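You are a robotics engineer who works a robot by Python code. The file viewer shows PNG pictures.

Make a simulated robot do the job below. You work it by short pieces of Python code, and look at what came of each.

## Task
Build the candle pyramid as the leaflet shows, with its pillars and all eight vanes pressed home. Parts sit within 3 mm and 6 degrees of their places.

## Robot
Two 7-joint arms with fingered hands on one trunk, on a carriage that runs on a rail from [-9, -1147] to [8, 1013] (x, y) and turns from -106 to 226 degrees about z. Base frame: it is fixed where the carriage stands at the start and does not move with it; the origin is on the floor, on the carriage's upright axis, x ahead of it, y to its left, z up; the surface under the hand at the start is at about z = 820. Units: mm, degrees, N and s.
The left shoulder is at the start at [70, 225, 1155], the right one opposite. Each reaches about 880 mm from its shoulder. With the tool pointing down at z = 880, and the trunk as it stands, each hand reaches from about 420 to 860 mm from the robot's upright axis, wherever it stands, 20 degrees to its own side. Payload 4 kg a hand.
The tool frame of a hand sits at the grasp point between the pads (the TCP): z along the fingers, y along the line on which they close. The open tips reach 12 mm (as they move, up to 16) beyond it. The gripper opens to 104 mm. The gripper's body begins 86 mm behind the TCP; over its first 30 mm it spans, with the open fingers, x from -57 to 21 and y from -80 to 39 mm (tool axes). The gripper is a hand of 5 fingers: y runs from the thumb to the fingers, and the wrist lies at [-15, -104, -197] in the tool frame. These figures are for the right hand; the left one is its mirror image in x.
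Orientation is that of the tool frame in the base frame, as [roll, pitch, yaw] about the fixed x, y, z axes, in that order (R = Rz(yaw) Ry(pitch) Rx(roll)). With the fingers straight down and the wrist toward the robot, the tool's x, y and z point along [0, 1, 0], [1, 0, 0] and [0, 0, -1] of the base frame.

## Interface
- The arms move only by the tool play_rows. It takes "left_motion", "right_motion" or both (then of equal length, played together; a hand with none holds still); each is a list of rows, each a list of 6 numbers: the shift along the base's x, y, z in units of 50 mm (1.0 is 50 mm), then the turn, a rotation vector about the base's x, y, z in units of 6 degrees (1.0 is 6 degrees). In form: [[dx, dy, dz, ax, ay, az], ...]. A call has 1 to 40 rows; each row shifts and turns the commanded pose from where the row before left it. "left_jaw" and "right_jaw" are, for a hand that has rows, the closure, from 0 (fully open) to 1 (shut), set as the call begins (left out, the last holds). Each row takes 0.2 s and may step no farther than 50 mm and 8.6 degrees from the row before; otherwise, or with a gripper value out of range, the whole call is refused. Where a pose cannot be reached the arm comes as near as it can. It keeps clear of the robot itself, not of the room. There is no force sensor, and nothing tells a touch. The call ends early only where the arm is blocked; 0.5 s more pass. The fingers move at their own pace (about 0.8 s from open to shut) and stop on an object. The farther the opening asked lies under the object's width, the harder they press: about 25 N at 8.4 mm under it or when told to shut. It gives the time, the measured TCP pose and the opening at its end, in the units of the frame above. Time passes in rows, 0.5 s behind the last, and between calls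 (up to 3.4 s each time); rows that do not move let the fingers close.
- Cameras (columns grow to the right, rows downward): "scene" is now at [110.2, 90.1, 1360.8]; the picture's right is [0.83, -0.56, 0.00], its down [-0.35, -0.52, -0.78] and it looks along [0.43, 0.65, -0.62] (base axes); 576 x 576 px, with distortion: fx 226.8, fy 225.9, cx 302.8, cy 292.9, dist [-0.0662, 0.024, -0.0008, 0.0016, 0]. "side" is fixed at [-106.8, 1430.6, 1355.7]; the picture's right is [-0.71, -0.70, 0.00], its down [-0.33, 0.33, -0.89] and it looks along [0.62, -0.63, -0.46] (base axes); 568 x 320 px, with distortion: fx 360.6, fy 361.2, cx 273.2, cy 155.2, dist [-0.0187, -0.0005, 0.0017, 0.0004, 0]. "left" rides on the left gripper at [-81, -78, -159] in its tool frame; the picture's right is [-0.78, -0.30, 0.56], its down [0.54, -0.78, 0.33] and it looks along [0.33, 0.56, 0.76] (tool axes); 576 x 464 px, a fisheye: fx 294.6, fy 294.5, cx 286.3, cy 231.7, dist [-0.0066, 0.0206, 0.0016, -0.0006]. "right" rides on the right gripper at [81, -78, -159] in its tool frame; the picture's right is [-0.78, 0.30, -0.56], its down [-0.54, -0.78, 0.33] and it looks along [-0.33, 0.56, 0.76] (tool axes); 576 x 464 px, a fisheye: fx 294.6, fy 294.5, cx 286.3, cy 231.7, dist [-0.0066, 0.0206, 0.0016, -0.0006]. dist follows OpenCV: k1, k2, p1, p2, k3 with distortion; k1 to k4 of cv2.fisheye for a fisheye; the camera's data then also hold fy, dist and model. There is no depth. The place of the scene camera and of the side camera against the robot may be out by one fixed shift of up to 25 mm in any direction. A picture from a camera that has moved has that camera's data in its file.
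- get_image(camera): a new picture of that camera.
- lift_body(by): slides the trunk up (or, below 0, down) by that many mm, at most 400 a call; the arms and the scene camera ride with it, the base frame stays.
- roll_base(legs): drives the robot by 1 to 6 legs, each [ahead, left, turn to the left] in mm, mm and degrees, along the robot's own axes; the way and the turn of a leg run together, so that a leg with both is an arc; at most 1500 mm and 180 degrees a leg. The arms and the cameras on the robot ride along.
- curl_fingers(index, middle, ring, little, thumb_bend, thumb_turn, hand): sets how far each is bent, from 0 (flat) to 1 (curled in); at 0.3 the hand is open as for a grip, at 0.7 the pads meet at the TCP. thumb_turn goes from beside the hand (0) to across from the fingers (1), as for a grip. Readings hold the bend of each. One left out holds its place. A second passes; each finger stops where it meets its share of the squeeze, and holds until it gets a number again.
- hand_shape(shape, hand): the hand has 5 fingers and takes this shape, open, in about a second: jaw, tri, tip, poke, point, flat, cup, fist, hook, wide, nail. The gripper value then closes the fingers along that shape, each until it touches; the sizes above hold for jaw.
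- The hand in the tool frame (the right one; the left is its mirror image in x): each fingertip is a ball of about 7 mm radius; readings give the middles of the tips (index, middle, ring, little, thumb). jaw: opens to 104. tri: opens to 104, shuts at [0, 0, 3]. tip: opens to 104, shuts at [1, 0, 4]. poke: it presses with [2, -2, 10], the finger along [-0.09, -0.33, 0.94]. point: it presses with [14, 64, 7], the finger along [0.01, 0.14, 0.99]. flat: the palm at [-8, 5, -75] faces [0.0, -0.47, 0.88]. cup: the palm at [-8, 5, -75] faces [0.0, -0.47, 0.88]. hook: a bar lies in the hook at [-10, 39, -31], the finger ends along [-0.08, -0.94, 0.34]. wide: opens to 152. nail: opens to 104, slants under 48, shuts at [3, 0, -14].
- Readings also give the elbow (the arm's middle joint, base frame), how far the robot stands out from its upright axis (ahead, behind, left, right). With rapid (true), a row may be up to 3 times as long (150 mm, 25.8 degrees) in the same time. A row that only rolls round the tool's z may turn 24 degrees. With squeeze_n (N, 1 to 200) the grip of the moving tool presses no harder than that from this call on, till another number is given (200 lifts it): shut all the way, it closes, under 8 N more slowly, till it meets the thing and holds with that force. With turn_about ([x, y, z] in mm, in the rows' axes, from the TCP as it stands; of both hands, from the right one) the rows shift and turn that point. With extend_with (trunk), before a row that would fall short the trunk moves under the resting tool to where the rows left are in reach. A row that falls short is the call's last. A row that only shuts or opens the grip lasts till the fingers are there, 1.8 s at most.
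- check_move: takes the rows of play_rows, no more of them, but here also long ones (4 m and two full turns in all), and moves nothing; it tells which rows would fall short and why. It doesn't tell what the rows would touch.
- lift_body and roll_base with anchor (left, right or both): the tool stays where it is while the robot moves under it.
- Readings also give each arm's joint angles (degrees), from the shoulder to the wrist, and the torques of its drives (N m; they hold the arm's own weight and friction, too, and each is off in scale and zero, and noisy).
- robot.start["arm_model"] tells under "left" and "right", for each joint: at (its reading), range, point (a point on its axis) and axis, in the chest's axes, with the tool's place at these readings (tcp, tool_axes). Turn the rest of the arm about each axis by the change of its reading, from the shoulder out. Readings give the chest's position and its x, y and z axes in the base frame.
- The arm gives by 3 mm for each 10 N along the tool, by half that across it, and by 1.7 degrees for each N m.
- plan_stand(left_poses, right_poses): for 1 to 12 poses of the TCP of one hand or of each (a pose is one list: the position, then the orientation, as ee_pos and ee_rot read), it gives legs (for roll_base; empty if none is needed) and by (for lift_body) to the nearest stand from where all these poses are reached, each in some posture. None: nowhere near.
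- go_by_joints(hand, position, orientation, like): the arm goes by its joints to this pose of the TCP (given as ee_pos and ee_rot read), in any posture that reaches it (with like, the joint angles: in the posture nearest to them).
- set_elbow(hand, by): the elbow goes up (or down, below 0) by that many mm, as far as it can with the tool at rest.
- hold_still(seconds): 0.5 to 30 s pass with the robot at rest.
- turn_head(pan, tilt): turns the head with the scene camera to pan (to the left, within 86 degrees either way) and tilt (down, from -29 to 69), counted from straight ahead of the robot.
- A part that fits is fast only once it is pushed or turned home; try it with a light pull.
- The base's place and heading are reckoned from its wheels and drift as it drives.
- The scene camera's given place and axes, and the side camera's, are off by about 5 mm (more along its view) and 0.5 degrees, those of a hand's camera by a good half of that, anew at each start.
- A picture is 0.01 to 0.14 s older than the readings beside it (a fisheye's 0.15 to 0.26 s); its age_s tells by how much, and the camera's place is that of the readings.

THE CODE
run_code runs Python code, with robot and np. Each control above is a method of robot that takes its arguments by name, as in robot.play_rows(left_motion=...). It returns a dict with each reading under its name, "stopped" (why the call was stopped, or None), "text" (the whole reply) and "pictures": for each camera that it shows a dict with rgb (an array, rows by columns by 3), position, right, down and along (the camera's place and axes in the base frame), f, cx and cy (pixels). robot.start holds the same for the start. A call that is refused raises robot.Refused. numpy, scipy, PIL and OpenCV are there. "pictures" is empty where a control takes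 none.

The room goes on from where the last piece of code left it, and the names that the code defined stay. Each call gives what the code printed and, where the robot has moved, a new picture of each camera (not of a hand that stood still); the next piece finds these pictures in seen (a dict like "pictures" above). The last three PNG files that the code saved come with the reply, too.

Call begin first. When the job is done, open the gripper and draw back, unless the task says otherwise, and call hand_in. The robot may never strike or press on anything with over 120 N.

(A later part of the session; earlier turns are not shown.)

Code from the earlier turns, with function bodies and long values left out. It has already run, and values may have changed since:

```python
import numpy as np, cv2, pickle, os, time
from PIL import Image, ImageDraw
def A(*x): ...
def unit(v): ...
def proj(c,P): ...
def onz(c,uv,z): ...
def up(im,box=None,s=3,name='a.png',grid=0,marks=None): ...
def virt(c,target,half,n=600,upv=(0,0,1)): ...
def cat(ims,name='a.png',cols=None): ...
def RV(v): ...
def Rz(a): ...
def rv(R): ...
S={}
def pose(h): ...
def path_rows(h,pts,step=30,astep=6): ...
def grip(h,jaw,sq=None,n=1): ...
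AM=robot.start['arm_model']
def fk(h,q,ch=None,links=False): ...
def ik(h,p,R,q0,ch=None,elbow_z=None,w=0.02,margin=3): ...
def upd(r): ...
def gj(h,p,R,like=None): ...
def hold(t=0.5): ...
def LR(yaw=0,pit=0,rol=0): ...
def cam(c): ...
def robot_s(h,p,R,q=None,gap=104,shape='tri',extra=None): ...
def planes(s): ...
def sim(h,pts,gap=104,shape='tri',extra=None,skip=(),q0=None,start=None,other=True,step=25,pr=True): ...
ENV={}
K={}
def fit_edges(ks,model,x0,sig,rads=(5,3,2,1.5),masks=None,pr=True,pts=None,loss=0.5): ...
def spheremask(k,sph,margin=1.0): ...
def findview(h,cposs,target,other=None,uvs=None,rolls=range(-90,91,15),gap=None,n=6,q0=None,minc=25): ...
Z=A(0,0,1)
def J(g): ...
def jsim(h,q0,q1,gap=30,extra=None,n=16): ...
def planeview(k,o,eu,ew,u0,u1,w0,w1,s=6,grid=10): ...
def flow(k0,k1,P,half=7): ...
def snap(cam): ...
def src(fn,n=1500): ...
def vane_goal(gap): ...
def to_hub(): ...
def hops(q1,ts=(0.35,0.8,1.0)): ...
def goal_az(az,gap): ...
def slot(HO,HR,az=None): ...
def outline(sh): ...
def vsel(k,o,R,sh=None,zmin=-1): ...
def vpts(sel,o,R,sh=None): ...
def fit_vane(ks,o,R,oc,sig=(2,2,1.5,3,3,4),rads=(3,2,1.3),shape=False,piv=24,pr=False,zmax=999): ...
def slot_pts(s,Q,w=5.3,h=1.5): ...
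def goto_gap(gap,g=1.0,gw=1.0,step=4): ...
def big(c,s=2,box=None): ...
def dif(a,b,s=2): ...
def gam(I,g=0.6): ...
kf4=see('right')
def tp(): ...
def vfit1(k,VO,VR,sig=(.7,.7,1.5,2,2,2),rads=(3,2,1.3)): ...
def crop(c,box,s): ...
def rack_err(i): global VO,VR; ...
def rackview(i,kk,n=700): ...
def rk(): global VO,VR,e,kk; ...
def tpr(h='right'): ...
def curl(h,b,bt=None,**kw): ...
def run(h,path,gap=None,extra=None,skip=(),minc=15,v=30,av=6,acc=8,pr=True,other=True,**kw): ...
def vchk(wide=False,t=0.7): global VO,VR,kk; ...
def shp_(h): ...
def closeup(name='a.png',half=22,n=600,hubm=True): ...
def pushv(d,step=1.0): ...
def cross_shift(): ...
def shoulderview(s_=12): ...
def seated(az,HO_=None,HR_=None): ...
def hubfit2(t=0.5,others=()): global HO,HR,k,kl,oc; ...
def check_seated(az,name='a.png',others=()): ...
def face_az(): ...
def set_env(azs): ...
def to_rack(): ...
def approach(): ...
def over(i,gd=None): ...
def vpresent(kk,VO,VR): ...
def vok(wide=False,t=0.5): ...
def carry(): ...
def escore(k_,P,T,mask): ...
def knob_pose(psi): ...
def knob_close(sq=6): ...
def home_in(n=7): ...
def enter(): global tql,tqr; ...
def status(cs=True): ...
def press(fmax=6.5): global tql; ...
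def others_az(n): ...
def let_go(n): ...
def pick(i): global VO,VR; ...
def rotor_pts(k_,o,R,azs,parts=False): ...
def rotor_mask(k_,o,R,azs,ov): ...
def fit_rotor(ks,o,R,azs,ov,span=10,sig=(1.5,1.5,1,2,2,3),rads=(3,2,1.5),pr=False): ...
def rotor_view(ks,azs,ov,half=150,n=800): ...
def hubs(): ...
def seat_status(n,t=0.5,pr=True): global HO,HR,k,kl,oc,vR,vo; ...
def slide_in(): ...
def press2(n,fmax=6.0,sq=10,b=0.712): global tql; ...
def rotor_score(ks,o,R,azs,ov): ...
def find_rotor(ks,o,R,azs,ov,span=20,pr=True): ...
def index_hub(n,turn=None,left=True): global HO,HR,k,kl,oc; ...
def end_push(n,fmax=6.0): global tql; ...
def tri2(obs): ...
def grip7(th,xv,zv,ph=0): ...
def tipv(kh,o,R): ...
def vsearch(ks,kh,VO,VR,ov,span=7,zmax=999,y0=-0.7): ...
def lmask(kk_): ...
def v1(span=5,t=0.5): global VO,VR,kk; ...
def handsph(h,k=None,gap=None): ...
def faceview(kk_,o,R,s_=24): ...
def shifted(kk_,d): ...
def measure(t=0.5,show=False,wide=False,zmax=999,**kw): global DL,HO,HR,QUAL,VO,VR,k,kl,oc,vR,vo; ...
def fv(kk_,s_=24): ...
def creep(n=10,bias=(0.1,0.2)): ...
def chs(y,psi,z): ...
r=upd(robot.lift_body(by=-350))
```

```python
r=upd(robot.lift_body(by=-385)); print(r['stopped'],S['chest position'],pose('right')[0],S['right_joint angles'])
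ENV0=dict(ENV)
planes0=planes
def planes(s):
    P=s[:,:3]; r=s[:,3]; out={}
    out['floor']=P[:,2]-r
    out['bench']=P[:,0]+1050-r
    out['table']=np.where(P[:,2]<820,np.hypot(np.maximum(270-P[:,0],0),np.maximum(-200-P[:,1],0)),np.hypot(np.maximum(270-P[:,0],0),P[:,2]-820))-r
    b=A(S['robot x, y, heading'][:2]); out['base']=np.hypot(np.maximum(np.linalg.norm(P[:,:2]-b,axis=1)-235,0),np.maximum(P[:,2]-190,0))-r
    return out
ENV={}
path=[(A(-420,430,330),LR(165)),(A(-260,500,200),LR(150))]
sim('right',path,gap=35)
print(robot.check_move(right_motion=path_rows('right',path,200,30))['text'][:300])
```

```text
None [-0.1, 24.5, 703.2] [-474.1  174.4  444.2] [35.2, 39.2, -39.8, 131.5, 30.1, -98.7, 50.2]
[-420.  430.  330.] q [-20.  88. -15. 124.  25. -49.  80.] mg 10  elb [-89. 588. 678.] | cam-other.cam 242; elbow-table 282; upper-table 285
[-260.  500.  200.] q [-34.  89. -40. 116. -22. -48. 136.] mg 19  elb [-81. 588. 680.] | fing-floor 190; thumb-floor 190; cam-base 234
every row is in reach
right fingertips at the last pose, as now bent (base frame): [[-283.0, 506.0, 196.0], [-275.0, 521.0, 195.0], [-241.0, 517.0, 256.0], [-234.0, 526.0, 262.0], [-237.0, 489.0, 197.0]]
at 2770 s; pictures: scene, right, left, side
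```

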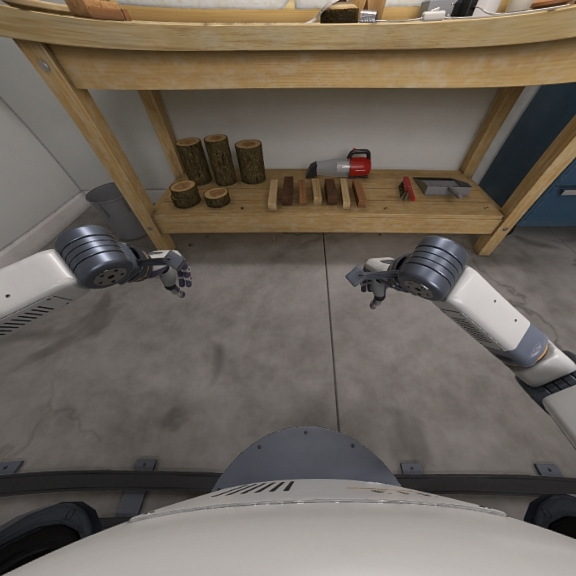

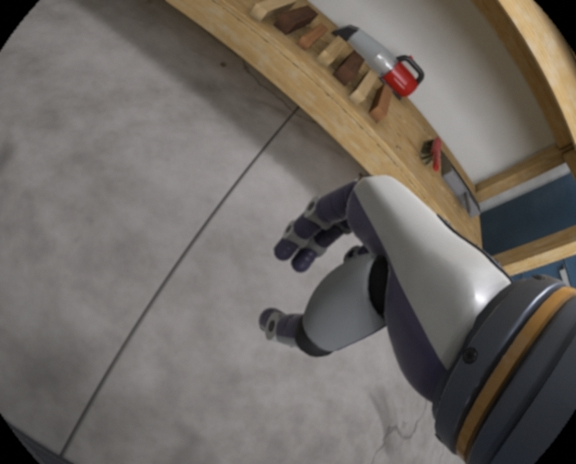

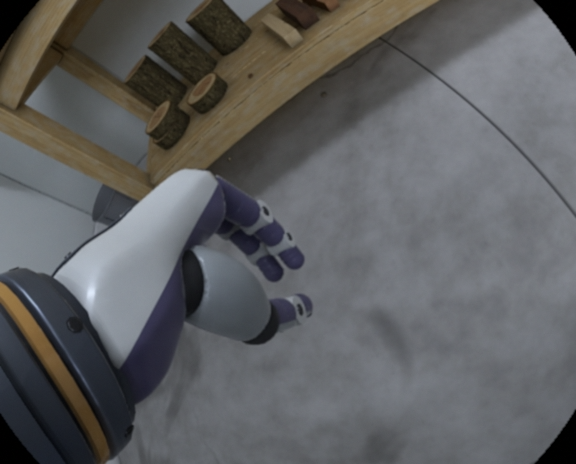

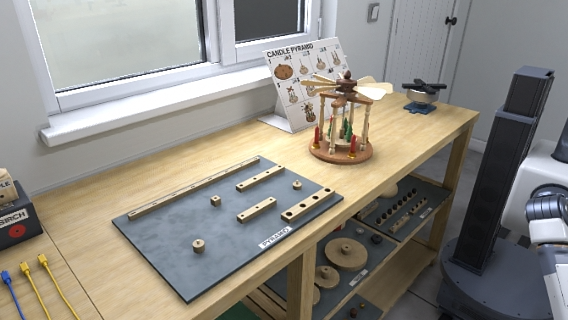

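```python
for psi in (90,120,150):
    R=LR(psi); pv_=A(-55,438,170)-R[:,0]*80-R[:,1]*30
    path=[(A(-420,430,330),LR(165)),(A(-200,540,230),LR((psi+165)/2)),(pv_,R)]
    print(psi); sim('right',path,gap=35)
    print(robot.check_move(right_motion=path_rows('right',path,200,30))['text'][:200])
```

```text
90
[-420.  430.  330.] q [-20.  88. -15. 124.  25. -49.  80.] mg 10  elb [-89. 588. 678.] | cam-other.cam 242; elbow-table 282; upper-table 285
[-200.  540.  230.] q [-28.  98. -56. 122. -16. -58. 158.] mg 14  elb [-101.  587.  723.] | fing-floor 220; thumb-floor 220; thumb-base 271
[ 25. 408. 170.] q [-62.  55. -36. 121. -27. -84. 168.] mg 4  elb [ 97. 523. 594.] | thumb-base 91; elbow-table 101; wrist-base 109
every row is in reach
right fingertips at the last pose, as now bent (base frame): [[20.0, 431.0, 166.0], [37.0, 431.0, 165.0], [51.0, 400.0, 226.0], [62.0, 399.0, 232.0], [28.0, 382.0, 167.0]]
120
[-420.  430.  330.] q [-20.  88. -15. 124.  25. -49.  80.] mg 10  elb [-89. 588. 678.] | cam-other.cam 242; elbow-table 282; upper-table 285
[-200.  540.  230.] q [-24.  99. -63. 120. -31. -52. 158.] mg 14  elb [-101.  587.  732.] | fing-floor 220; thumb-floor 220; cam-base 263
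[ 29. 452. 170.] q [-61.  67. -48. 114. -45. -76. 168.] mg 4  elb [ 44. 558. 622.] | wrist-table 124; fore-table 130; cam-base 140
every row is in reach
right fingertips at the last pose, as now bent (base frame): [[13.0, 469.0, 166.0], [27.0, 478.0, 165.0], [55.0, 458.0, 226.0], [65.0, 462.0, 232.0], [44.0, 431.0, 167.0]]
150
[-420.  430.  330.] q [-20.  88. -15. 124.  25. -49.  80.] mg 10  elb [-89. 588. 678.] | cam-other.cam 242; elbow-table 282; upper-table 285
[-200.  540.  230.] q [-20. 100. -69. 116. -47. -46. 159.] mg 13  elb [-98. 586. 740.] | fing-floor 220; thumb-floor 220; cam-base 260
[ 11. 492. 170.] q [-42.  78. -75. 105. -62. -72. 169.] mg 3  elb [-21. 578. 633.] | wrist-table 109; fore-table 116; fing-floor 160
every row is in reach
right fingertips at the last pose, as now bent (base frame): [[-12.0, 498.0, 166.0], [-4.0, 513.0, 165.0], [30.0, 510.0, 226.0], [37.0, 519.0, 232.0], [34.0, 481.0, 167.0]]
at 2770 s; pictures: scene, side
```

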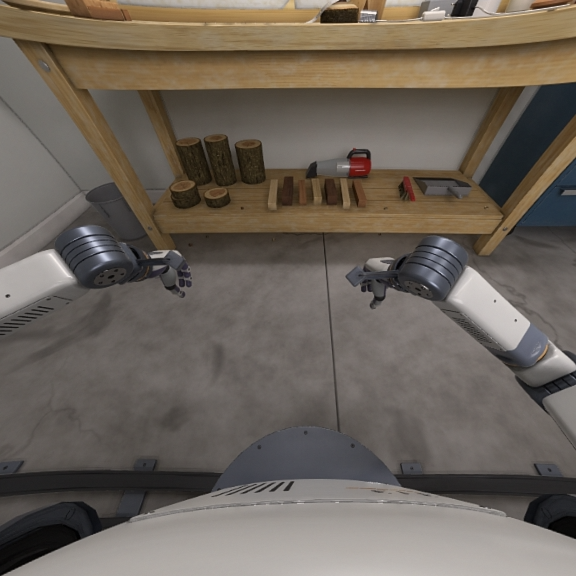

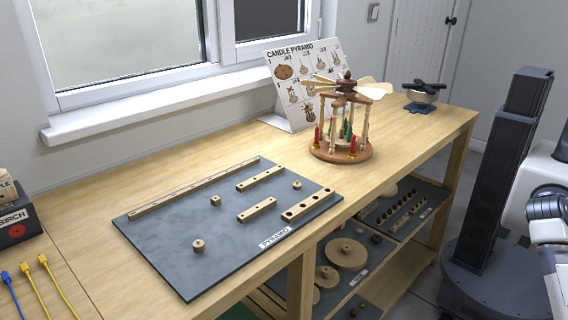

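```python
S_=dict(S)
for y,psi in ((-60,150),(-120,140),(-40,135)):
    ch=chs(y,psi,680); print('stand',y,psi,'shoulder',np.round(ch[0]+ch[1]@A(70,-225,0)))
    for yaw in (90,130,170,210,250,290):
        for P_ in (A(-55,438,8),):
            q,e,a,L=ik('right',P_,LR(yaw),A(10,50,-30,90,20,-60,60-(yaw-psi)),ch); rg=np.array(AM['right']['range'])
            print('  ',yaw,np.round(q),'err %.1f'%(e+a),'mg %.0f'%np.minimum(q-rg[:,0],rg[:,1]-q).min(),'elb',np.round(L[3]))
```

```text
stand -60 150 shoulder [ 45. 171. 680.]
   90 [-10.  45. -46.  86. -13. -62. 124.] err 0.0 mg 48 elb [186. 357. 432.]
   130 [-23.  45. -29.  85. -27. -29.  94.] err 0.0 mg 43 elb [232. 334. 447.]
   170 [-16.  54. -40.  77.  15.   2.  32.] err 0.0 mg 50 elb [216. 383. 475.]
   210 [  -3.   55.  -47.   65.  133.  -33. -117.] err 0.0 mg 31 elb [177. 406. 472.]
   250 [   6.   47.  -40.   54.  103.  -63. -131.] err 0.0 mg 41 elb [130. 398. 441.]
   290 [  14.   41.  -44.   50.   81.  -79. -152.] err 0.0 mg 20 elb [ 83. 397. 428.]
stand -120 140 shoulder [ 84.  99. 680.]
   90 [  2.  40. -46.  76. -10. -55. 107.] err 0.0 mg 60 elb [198. 274. 411.]
   130 [ -6.  43. -35.  75.  -6. -22.  67.] err 0.0 mg 60 elb [235. 266. 424.]
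   170 [  40.   53. -114.   64.   69.   17.    7.] err 0.0 mg 33 elb [148. 385. 507.]
   210 [  15.   42.  -42.   45.  112.  -52. -113.] err 0.0 mg 43 elb [161. 317. 430.]
   250 [  32.   29.  -43.   16.   91.  -76. -148.] err 0.0 mg 14 elb [ 49. 328. 430.]
   290 [  35.   28.  -53.   20.   75.  -82. -164.] err 26.6 mg 8 elb [ 33. 328. 433.]
stand -40 135 shoulder [103. 171. 680.]
   90 [ -0.  34. -50.  83. -17. -63. 108.] err 0.0 mg 52 elb [221. 306. 390.]
   130 [ -9.  38. -38.  83. -15. -30.  69.] err 0.0 mg 57 elb [263. 294. 405.]
   170 [ 11.  51. -67.  76.  49.  -4.  -2.] err 0.0 mg 68 elb [244. 385. 456.]
   210 [   9.   42.  -45.   63.  101.  -43. -100.] err 0.0 mg 61 elb [217. 364. 424.]
   250 [  19.   33.  -43.   49.   86.  -71. -128.] err 0.0 mg 44 elb [147. 372. 408.]
   290 [  27.   25.  -48.   42.   67.  -86. -153.] err 0.0 mg 19 elb [ 88. 372. 406.]
at 2770 s; pictures: none, as the robot has not moved
```

```python
for psi in (200,230,270,310):
    R=LR(psi); pv_=A(-55,438,170)-R[:,0]*80-R[:,1]*30
    path=[(A(-420,430,330),LR(185)),(A(-220,520,230),LR((psi+185)/2)),(pv_,R)]
    print(psi); sim('right',path,gap=35)
    print(robot.check_move(right_motion=path_rows('right',path,200,30))['text'][:60])
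```

```text
200
[-420.  430.  330.] q [-16.  96. -24. 120.  29. -27.  67.] mg 11  elb [-104.  587.  726.] | cam-other.cam 245; upper-table 285; elbow-table 289
[-220.  520.  230.] q [  29.  101. -107.  109.  -91.  -23.  165.] mg 7  elb [-51. 587. 739.] | fing-floor 220; thumb-floor 220; elbow-table 247
[-54. 523. 170.] q [  15.   87. -126.   94.  -98.  -56.  165.] mg 5  elb [-76. 587. 666.] | fing-floor 160; thumb-floor 160; cam-table 176
every row is in reach
right fingertips at the last pose, as 
230
[-420.  430.  330.] q [-16.  96. -24. 120.  29. -27.  67.] mg 11  elb [-104.  587.  726.] | cam-other.cam 245; upper-table 285; elbow-table 289
[-220.  520.  230.] q [  82.  110. -142.  104.   -7.   14.   59.] mg 5  elb [ 30. 573. 703.] | elbow-table 160; upper-table 174; fore-table 180
[-97. 512. 170.] q [  45.   91. -141.   92.   47.   40.   -8.] mg 5  elb [-73. 589. 686.] | fing-floor 160; thumb-floor 160; elbow-table 186
every row is in reach
right fingertips at the last pose, as 
270
[-420.  430.  330.] q [-16.  96. -24. 120.  29. -27.  67.] mg 11  elb [-104.  587.  726.] | cam-other.cam 245; upper-table 285; elbow-table 289
[-220.  520.  230.] q [  73.  104. -135.   99.  -13.   27.   53.] mg 12  elb [ -9. 583. 709.] | elbow-table 207; fing-floor 220; thumb-floor 220
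[-135.  468.  170.] q [  65.   89. -144.   96.  -15.   32.   21.] mg 3  elb [-87. 588. 681.] | fing-floor 160; thumb-floor 160; fing-base 176
every row is in reach
right fingertips at the last pose, as 
310
[-420.  430.  330.] q [-16.  96. -24. 120.  29. -27.  67.] mg 11  elb [-104.  587.  726.] | cam-other.cam 245; upper-table 285; elbow-table 289
[-220.  520.  230.] q [ 19.  97. -87.  94.  -8.  37.  38.] mg 25  elb [-73. 589. 722.] | fing-floor 220; thumb-floor 220; elbow-table 266
[-136.  410.  170.] q [ 17.  83. -84. 105. -73.  44.  48.] mg 39  elb [-97. 584. 647.] | fing-base 121; palm-base 139; fing-floor 160
every row is in reach
right fingertips at the last pose, as
at 2770 s; pictures: scene, side
```

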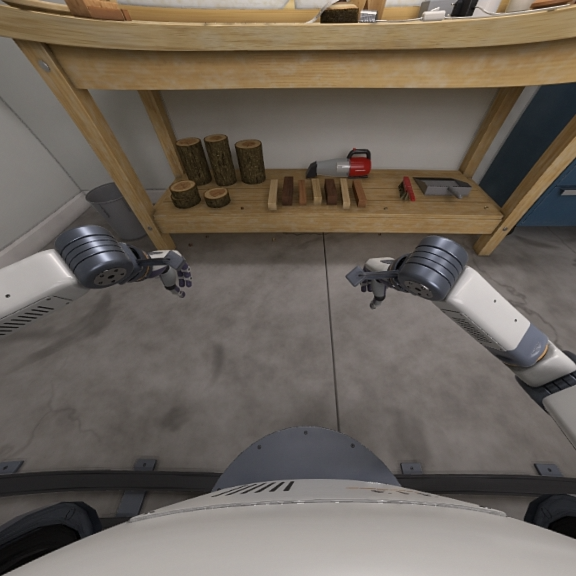

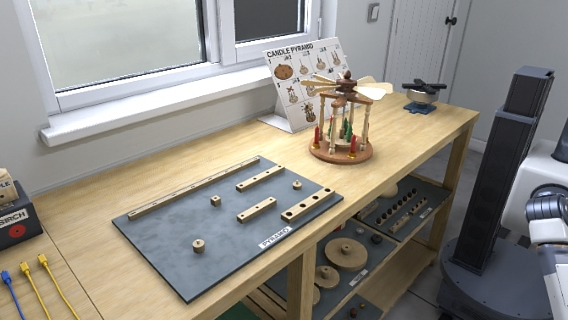

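```python
def hops(q1,ts=(0.35,0.8,1.0),h='left'):
    q0=A(S[h+'_joint angles'])
    for t in ts:
        q=q0+t*(A(q1)-q0); P,Rr=fk(h,q)[:2]
        try: gj(h,P,Rr,q)
        except robot.Refused as e: print('refused at',t,e); return False
        print(t,S[h+'_joint angles'],S[h+'_finger_gap'])
    return True
def seef(h,t=0.5):
    if t: hold(t)
    K[h]=cam(snap(h)); return K[h]
q1,e,a,L=ik('right',A(-150,420,200),LR(310),A(17,83,-84,105,-73,44,48)); print(np.round(q1),e,a)
q0=A(S['right_joint angles']); w=jsim('right',q0,q1,gap=35); print(w[:2]); print([np.round(fk('right',q0+t*(q1-q0))[0]) for t in np.linspace(0,1,6)])
assert w[0][0]>60
hops(q1,(0.35,0.7,1.0),'right')
KF=[seef('right')]
v=virt(KF[0],A(-50,438,0),130,900,upv=(1,0,0)); gam(up(v,None,1,None),0.7).save('a.png')
```

```text
[ 19.  87. -82. 108. -71.  48.  48.] 0.00689868578081442 0.0008916280228428425
[(np.float64(124.58300298726635), 'fing', 'base'), (np.float64(129.4567502903846), 'fing', 'base')]
[array([-474.,  174.,  446.]), array([-544.,  198.,  427.]), array([-555.,  209.,  401.]), array([-491.,  217.,  334.]), array([-348.,  276.,  240.]), array([-150.,  420.,  200.])]
0.35 [27.7, 55.2, -51.9, 123.7, -4.2, -47.7, 46.9] 34.8
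0.7 [27.2, 73.2, -73.4, 115.2, -29.7, 3.2, 38.2] 34.8
1.0 [22.7, 87.3, -86.1, 107.9, -70.5, 47.8, 47.4] 34.8
at 2776 s; pictures: scene, right, side, a.png
```

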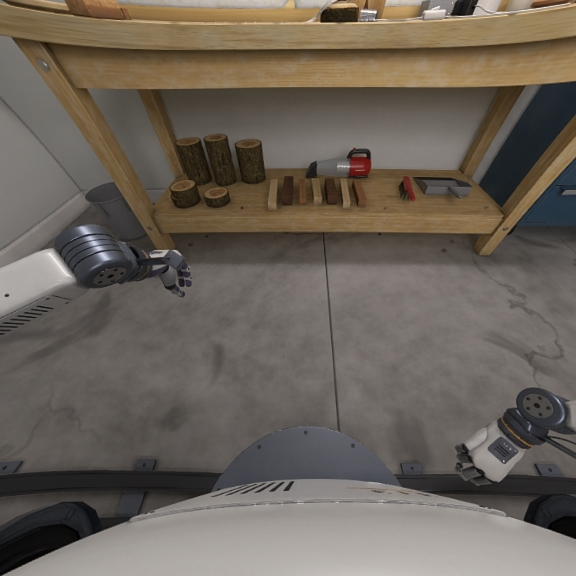

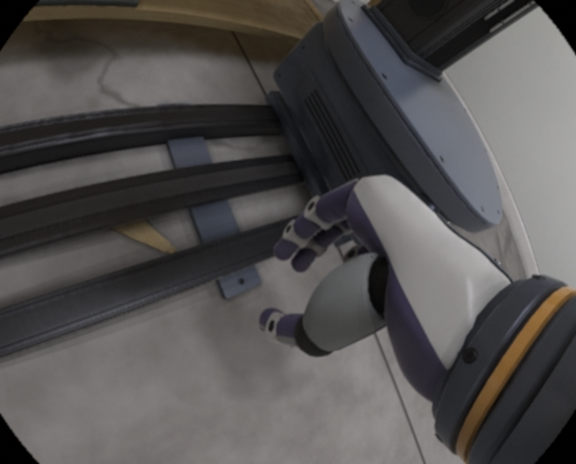

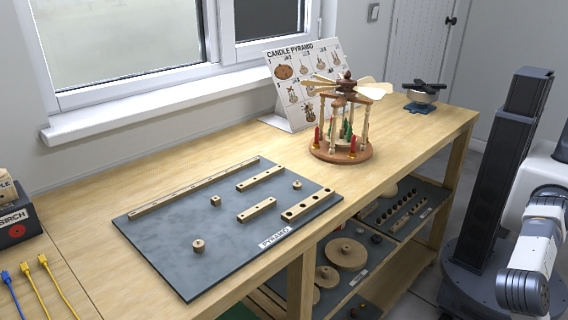

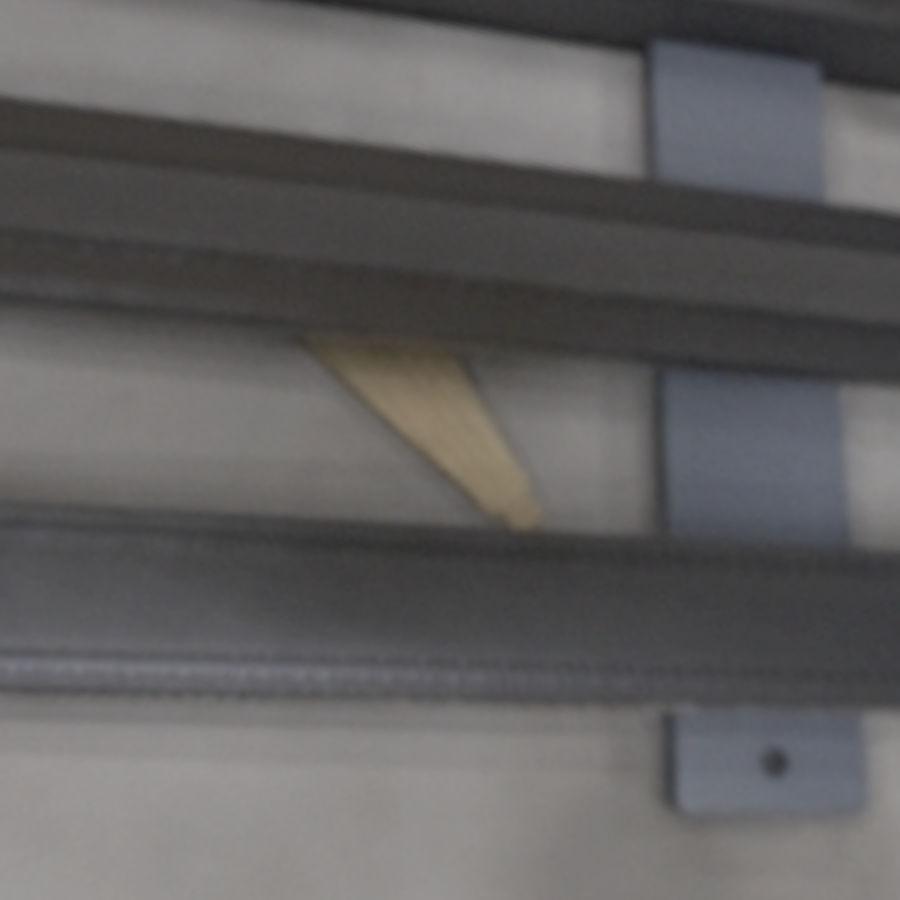

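```python
def runf(path,minc=30,v=25,gap=None,**kw): return run('right',path,minc=minc,v=v,gap=gap,**kw)
runf([(A(-330,400,70),LR(300))]); KF.append(seef('right'))
runf([(A(-200,390,130),LR(305)),(A(-70,370,130),LR(310))]); KF.append(seef('right'))
print([np.round(k_['position']) for k_ in KF])
cat([gam(up(virt(k_,A(-50,430,0),130,900,upv=(1,0,0)),None,1,None),0.65) for k_ in KF[1:]],'a.png')
```

```text
[-330.  400.   70.] q [ 31.  53. -80.  61. -64.  60.  45.] mg 40  elb [-193.  508.  515.] | fing-floor 60; thumb-floor 60; palm-floor 135
[-200.  390.  130.] q [ 18.  73. -78.  95. -72.  49.  53.] mg 49  elb [-118.  568.  589.] | fing-floor 70; thumb-floor 70; fing-base 127
[-70. 370. 130.] q [  8.  78. -86. 107. -83.  33.  55.] mg 37  elb [-90. 577. 611.] | fing-base 61; palm-base 68; fing-floor 120
[array([-140.,  533.,  354.]), array([-301.,  508.,  229.]), array([-58., 481., 287.])]
at 2783 s; pictures: scene, right, side, a.png
```

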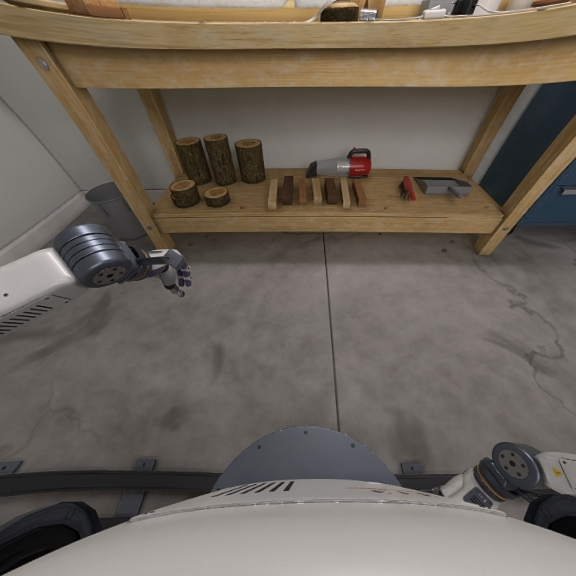

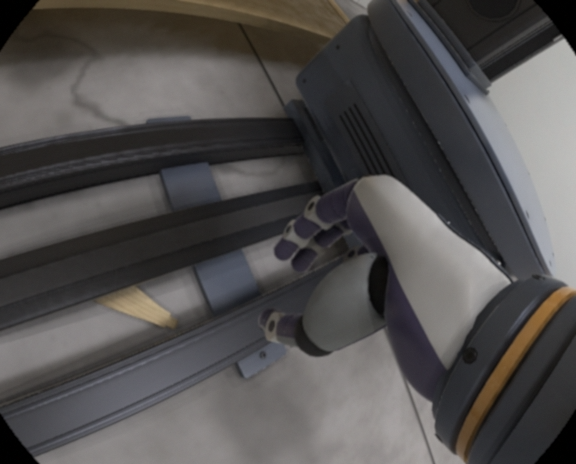

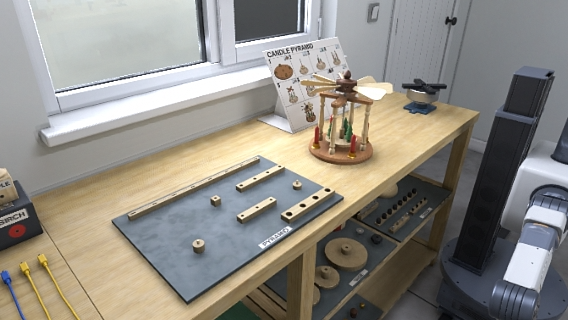

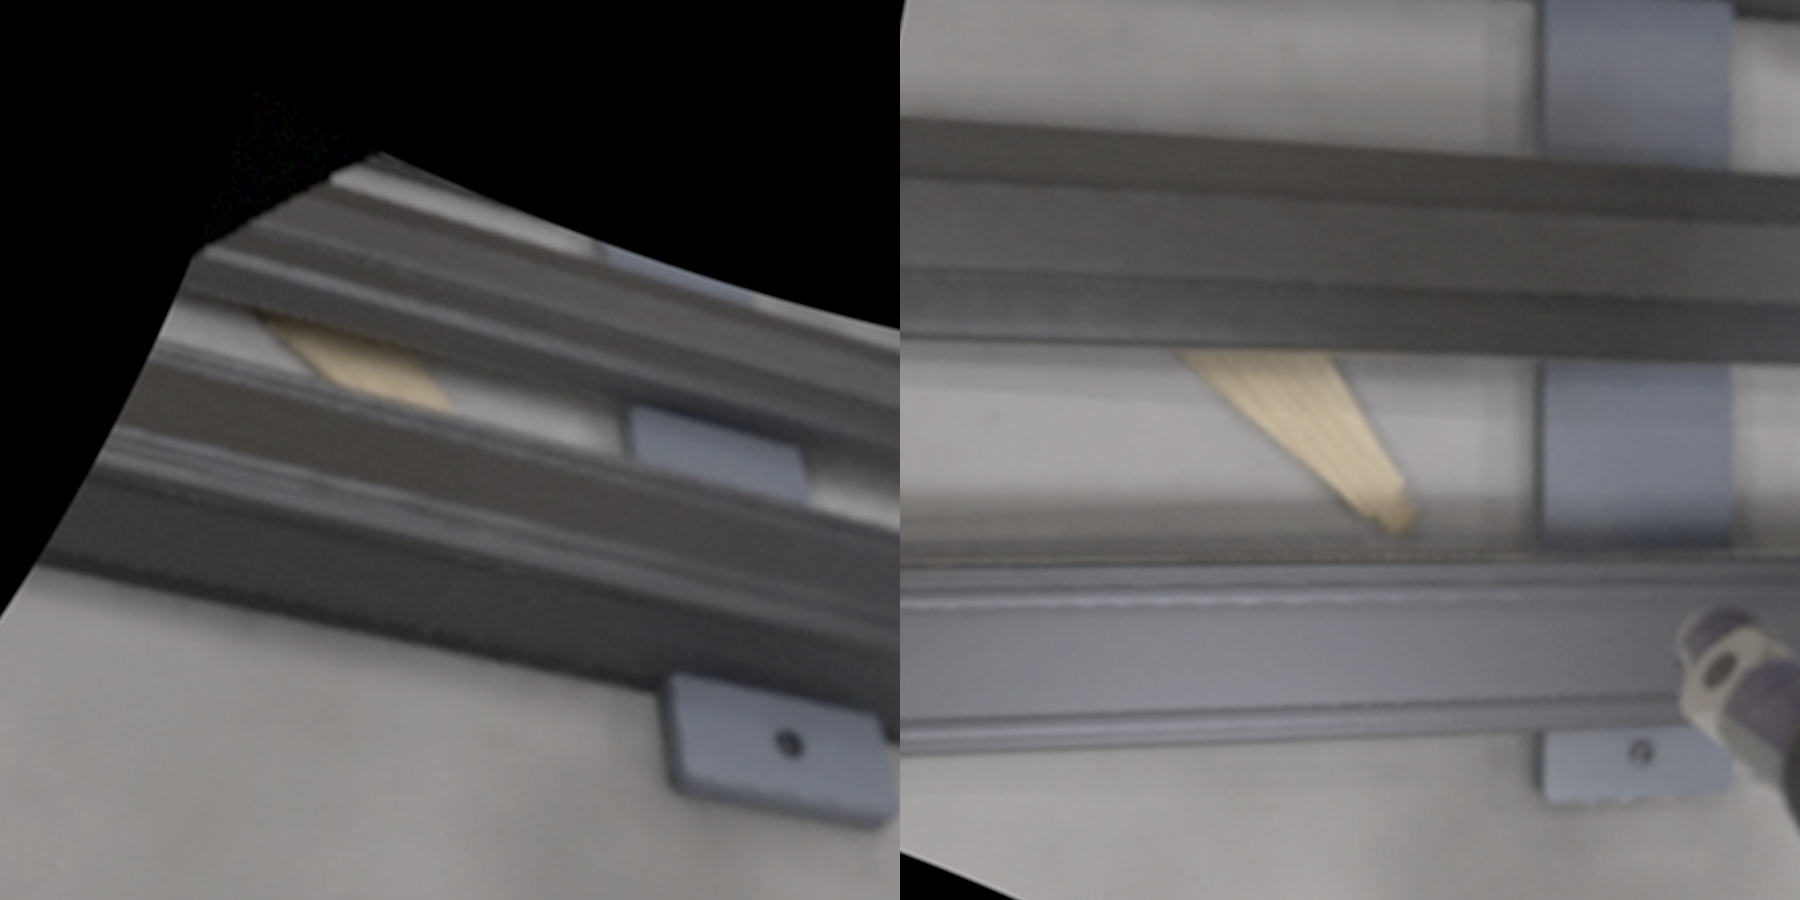

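```python
def floorview(k_,z=0,x0=-200,x1=60,y0=310,y1=500,s_=3.2):
    I=gam(planeview(k_,A(0,0,z),A(0,-1,0),A(1,0,0),-y1,-y0,x0,x1,s_,0),0.6); D=ImageDraw.Draw(I)
    for x in range(int(x0),int(x1),10):
        Y=(x1-x)*s_; D.line([(0,Y),(10 if x%50 else 25,Y)],fill=(255,0,0)); 
        if x%20==0: D.text((27,Y-5),str(x),fill=(255,255,0))
    for y in range(int(y0),int(y1),10):
        X=(y1-y)*s_; D.line([(X,0),(X,10)],fill=(255,0,0))
        if y%20==0: D.text((X-8,12),str(y),fill=(255,255,0))
    return I
cat([floorview(k_) for k_ in (KF[1],KF[0],KF[2])],'a.png')
```

```text
at 2783 s; pictures: a.png
```

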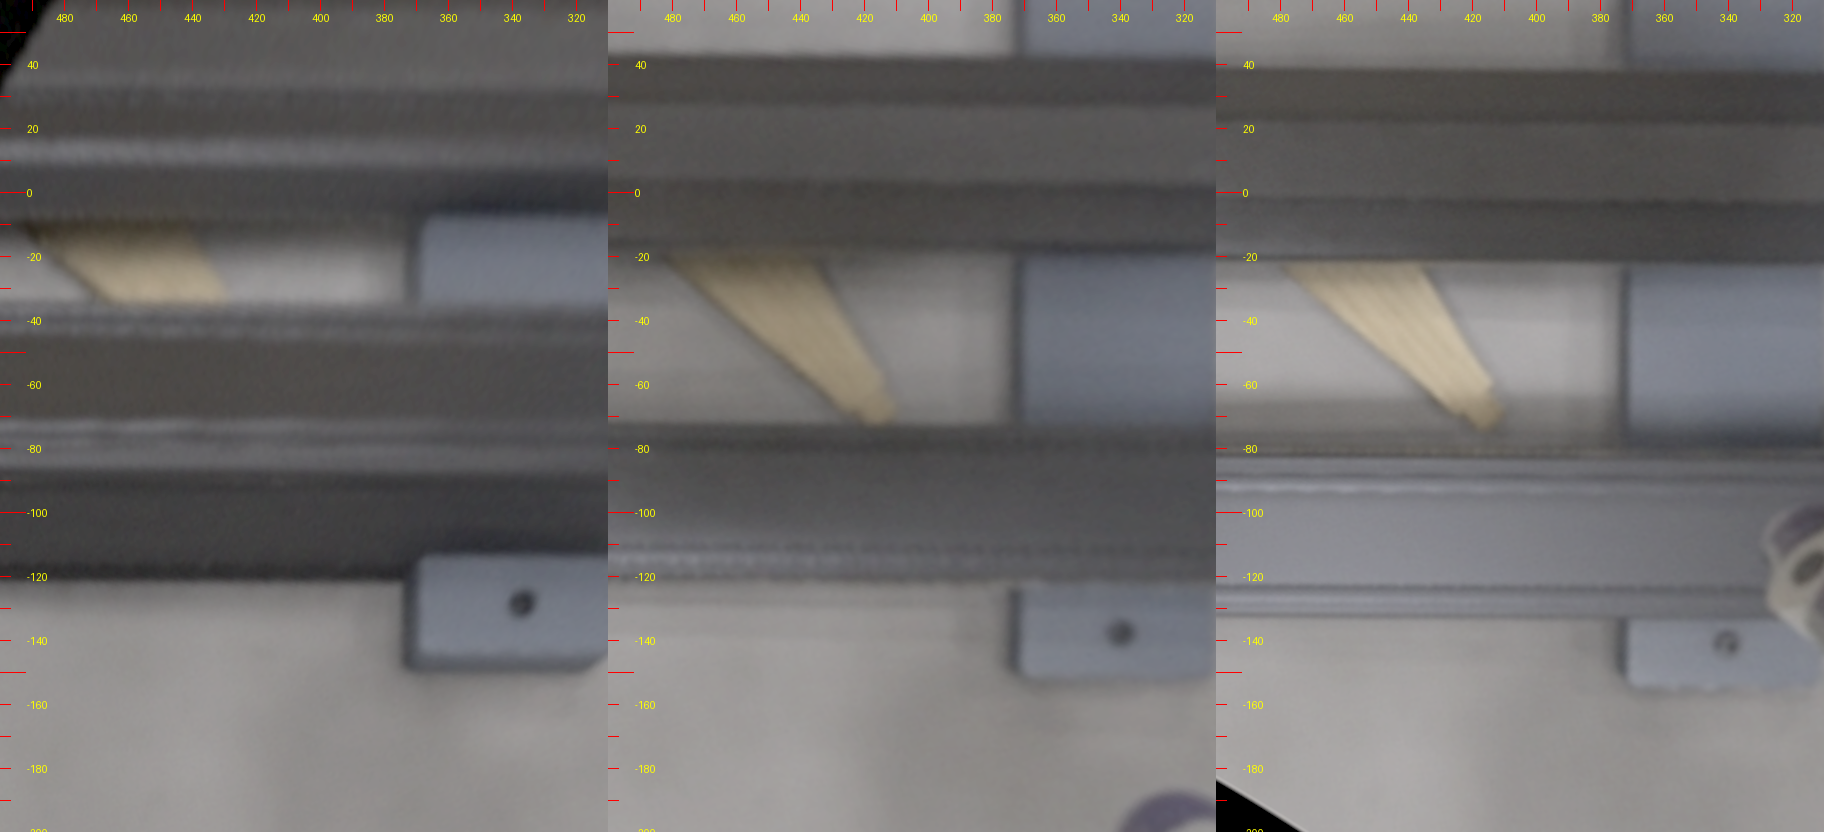

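```python
src('findview'); src('grip'); src('J'); src('tpr')
far=np.array([[0,0,-500,1.]])
ov=np.array([[x,y,18,9] for x in (-15,0,15,22) for y in range(400,540,8)]+[[x,y,33,9] for x in (-88,-100,-113) for y in range(380,540,8)],float)
d=unit(A(0.75,0.66,0)); o=A(-71,413,1.35)+d*113.2; R=np.c_[np.cross(Z,-d),Z,-d]
def vfloor(ks,o,R,ov,sig=(3,3,4),rads=(5,3,2,1.5),dz=0.01):
    sels={id(k_):vsel(k_,o,R) for k_ in ks}; c=o+R[:,2]*80
    def ps(x): Q=Rz(x[2])@R; return c+A(x[0],x[1],x[3])-Q[:,2]*80,Q
    x=fit_edges(ks,lambda k_,x:vpts(sels[id(k_)],*ps(x)),np.zeros(4),list(sig)+[dz],rads=rads,masks=[spheremask(k_,ov,0.5) for k_ in ks],pr=True)
    return ps(x)
FO,FR=vfloor([KF[0],KF[2]],o,R,ov,dz=2); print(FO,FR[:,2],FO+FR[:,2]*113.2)
cat([gam(up(v,None,1,None,marks=proj(v,vpts(vsel(k_,FO,FR),FO,FR)[0])),0.7) for k_ in KF for v in [virt(k_,FO+FR[:,2]*70,70,600,upv=(1,0,0))]],'a.png')
```

```text
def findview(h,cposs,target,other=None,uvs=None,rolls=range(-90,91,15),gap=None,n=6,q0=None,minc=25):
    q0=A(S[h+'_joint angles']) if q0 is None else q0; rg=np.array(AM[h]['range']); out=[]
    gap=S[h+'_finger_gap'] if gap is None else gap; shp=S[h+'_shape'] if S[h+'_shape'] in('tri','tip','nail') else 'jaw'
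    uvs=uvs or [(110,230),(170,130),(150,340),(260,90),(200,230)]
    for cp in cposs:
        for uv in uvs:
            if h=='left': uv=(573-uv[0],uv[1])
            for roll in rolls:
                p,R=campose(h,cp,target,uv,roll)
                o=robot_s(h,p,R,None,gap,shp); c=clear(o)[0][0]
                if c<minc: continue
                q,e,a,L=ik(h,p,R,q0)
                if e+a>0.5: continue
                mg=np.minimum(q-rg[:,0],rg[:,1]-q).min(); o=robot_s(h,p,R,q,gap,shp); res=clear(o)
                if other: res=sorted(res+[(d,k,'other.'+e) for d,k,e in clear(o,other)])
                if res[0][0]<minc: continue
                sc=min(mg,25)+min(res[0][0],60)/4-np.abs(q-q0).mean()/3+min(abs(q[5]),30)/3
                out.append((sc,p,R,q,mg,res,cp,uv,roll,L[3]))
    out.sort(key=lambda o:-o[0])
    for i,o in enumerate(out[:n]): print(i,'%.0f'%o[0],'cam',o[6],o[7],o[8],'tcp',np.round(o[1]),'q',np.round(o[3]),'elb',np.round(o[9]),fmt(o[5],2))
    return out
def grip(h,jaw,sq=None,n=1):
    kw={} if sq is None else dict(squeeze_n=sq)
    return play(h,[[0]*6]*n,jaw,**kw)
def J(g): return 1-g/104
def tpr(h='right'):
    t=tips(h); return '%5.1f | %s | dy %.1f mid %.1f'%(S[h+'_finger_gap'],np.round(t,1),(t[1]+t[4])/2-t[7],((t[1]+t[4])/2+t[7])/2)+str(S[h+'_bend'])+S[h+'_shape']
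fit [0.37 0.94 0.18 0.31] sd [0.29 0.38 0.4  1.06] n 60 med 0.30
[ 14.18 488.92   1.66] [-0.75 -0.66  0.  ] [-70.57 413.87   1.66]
at 2783 s; pictures: a.png
```

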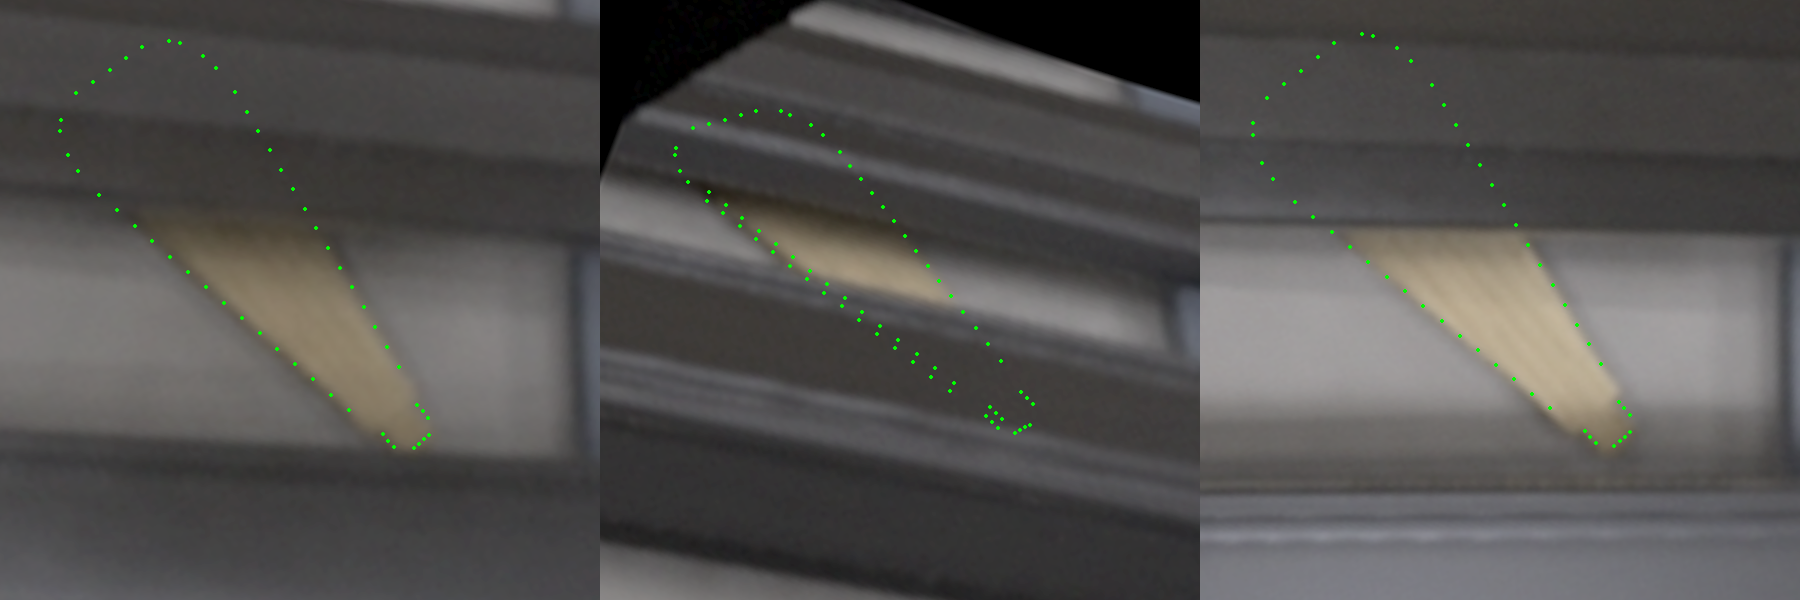

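```python
runf([(A(-150,420,200),LR(310))],pr=False)
qR0=A(35.2,39.2,-39.8,131.5,30.1,-98.7,50.2)
q1,e,a,L=ik('right',A(-520,170,380),LR(180),qR0); q0=A(S['right_joint angles']); w=jsim('right',q0,q1,gap=35); print(w[0]); assert w[0][0]>60
hops(q1,(0.3,0.65,1.0),'right')
p,R=pose('right'); O=robot_s('right',p,R,S['right_joint angles'],40,'nail')
tg=p+R@A(0,0,-25)
out=findview('left',[tg+R[:,0]*170,tg+R[:,0]*150],tg,other=O,rolls=range(-180,180,15))
```

```text
(np.float64(125.09037281832047), 'fing', 'base')
0.3 [19.5, 72.3, -66.7, 112.1, -46.5, 6.7, 52.0] 34.8
0.65 [25.3, 53.2, -54.5, 115.5, -11.5, -41.8, 49.9] 34.8
1.0 [32.3, 34.4, -42.7, 119.0, 20.8, -91.1, 50.3] 34.7
0 39 cam [-520.35    0.3   406.  ] (463, 230) -105 tcp [-471.  155.  310.] q [ 24.  13. -49.  78.  91. -42.  56.] elb [-212. -267.  398.] thumb-other.thumb 54; fing-other.thumb 61
1 39 cam [-520.35    0.3   406.  ] (463, 230) -135 tcp [-429.  155.  348.] q [ 22.  16. -47.  89.  87. -54.  92.] elb [-201. -280.  395.] fing-other.thumb 55; thumb-other.thumb 56
2 38 cam [-520.35    0.3   406.  ] (463, 230) -120 tcp [-447.  155.  326.] q [ 22.  15. -48.  84.  88. -48.  75.] elb [-205. -275.  396.] thumb-other.thumb 53; fing-other.thumb 56
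3 38 cam [-520.35    0.3   406.  ] (463, 230) -90 tcp [-497.  155.  300.] q [ 26.  12. -49.  72.  99. -38.  34.] elb [-223. -256.  401.] thumb-other.thumb 58; fing-other.thumb 68
4 37 cam [-520.38   20.3   406.  ] (463, 230) -105 tcp [-471.  175.  310.] q [ 24.  11. -50.  76.  89. -41.  57.] elb [-216. -252.  396.] thumb-other.thumb 49; fing-other.thumb 62
5 37 cam [-520.38   20.3   406.  ] (463, 230) -135 tcp [-429.  175.  348.] q [ 22.  13. -48.  87.  85. -54.  93.] elb [-204. -263.  393.] thumb-other.thumb 51; fing-other.thumb 55
at 2790 s; pictures: scene, right, side
```

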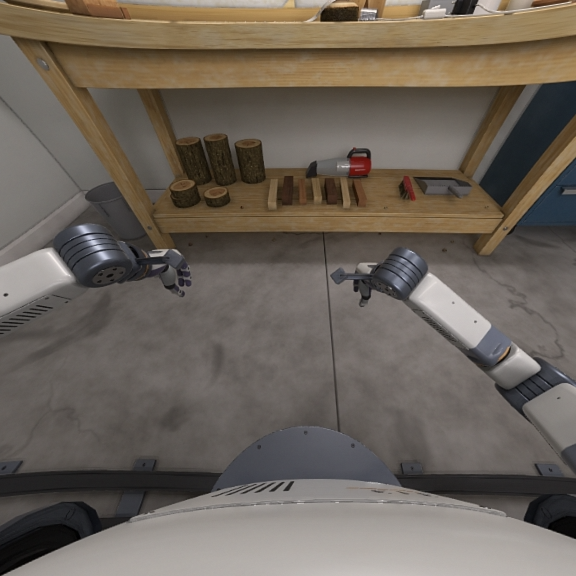

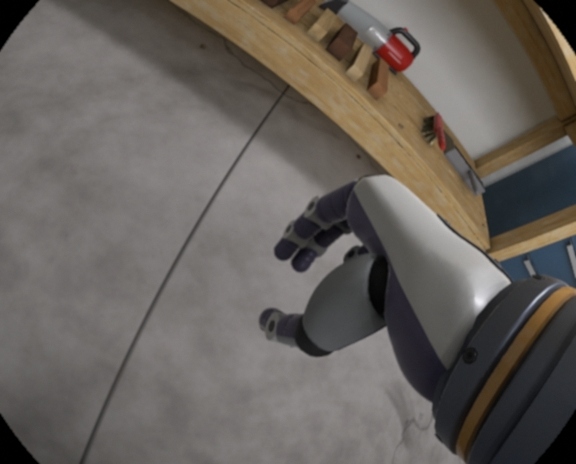

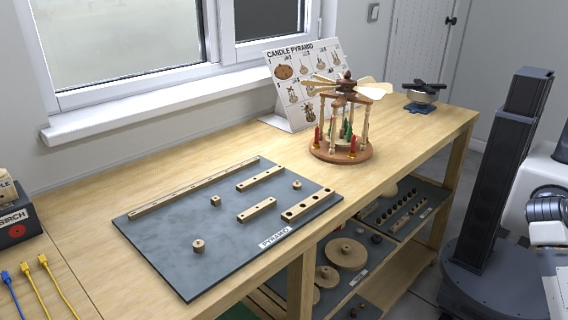

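```python
_,pl,Rl,ql=out[3][:4]
p,R=pose('left')
run('left',[(A(-520,-120,330),RV(rv(Rl@R.T)*0.6)@R),(pl+A(0,-90,-20),Rl),(pl,Rl)],minc=35,v=25)
upd(robot.hand_shape(shape='nail',hand='right')); print(S['right_fingertips'],S['right_bend'])
def prof(kl_,kr_,xt=3,s_=6):
    I=gam(planeview(kl_,kr_['p']+kr_['R'][:,0]*xt,kr_['R'][:,1],-kr_['R'][:,2],-55,55,-15,85,s_,10),0.7); D=ImageDraw.Draw(I)
    for t_ in np.array(S['right_fingertips'])[[0,4]]:
        x,y=(t_[1]+55)*s_,(85+t_[2])*s_; D.ellipse([x-7*s_,y-7*s_,x+7*s_,y+7*s_],outline=(255,255,0))
    return I
I=[];NS={}
for g in (48,30,18):
    grip('right',J(g),5,2); kl=seef('left'); k=seef('right',0); NS[g]=(kl,k,S['right_fingertips']); print(g,S['right_finger_gap'],S['right_fingertips'],S['right_bend']); I.append(prof(kl,k))
cat(I,'a.png')
```

```text
[-520. -120.  330.] q [ 34.  49. -50.  94.  86. -48.  42.] mg 21  elb [-205. -448.  510.] | cam-other.cam 218; fing-other.fing 264; thumb-other.cam 265
[-497.   65.  280.] q [ 23.  20. -45.  72. 109. -43.  24.] mg 43  elb [-204. -308.  406.] | fing-other.fing 122; fing-other.thumb 124; thumb-other.thumb 126
[-497.  155.  300.] q [ 27.  13. -52.  72. 102. -36.  33.] mg 36  elb [-229. -263.  405.] | thumb-other.thumb 58; fing-other.thumb 65; fing-other.fing 68
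[[1.2, 56.9, 2.2], [-8.9, -3.7, -43.0], [-25.0, -6.4, -56.5], [-36.0, -7.9, -62.2], [-1.0, -59.2, 2.3]] [0.32, 0.91, 0.95, 0.96, 0.3, 0.97]
48 48.0 [[1.1, 31.2, -13.7], [-8.7, -4.0, -46.8], [-24.9, -6.6, -54.7], [-36.0, -7.9, -62.2], [0.3, -31.6, -13.6]] [0.6, 0.93, 0.95, 0.96, 0.38, 1.0]
30 30.6 [[1.8, 22.9, -13.2], [-8.7, -4.0, -46.8], [-24.9, -6.6, -54.7], [-36.0, -7.9, -62.2], [2.1, -23.4, -14.7]] [0.7, 0.93, 0.95, 0.96, 0.5, 1.0]
18 17.8 [[3.7, 16.0, -13.7], [-8.8, -4.1, -47.6], [-24.9, -6.6, -54.7], [-36.1, -8.2, -61.4], [1.4, -17.3, -15.6]] [0.72, 0.93, 0.95, 0.96, 0.5, 1.0]
at 2802 s; pictures: scene, right, left, side, a.png
```

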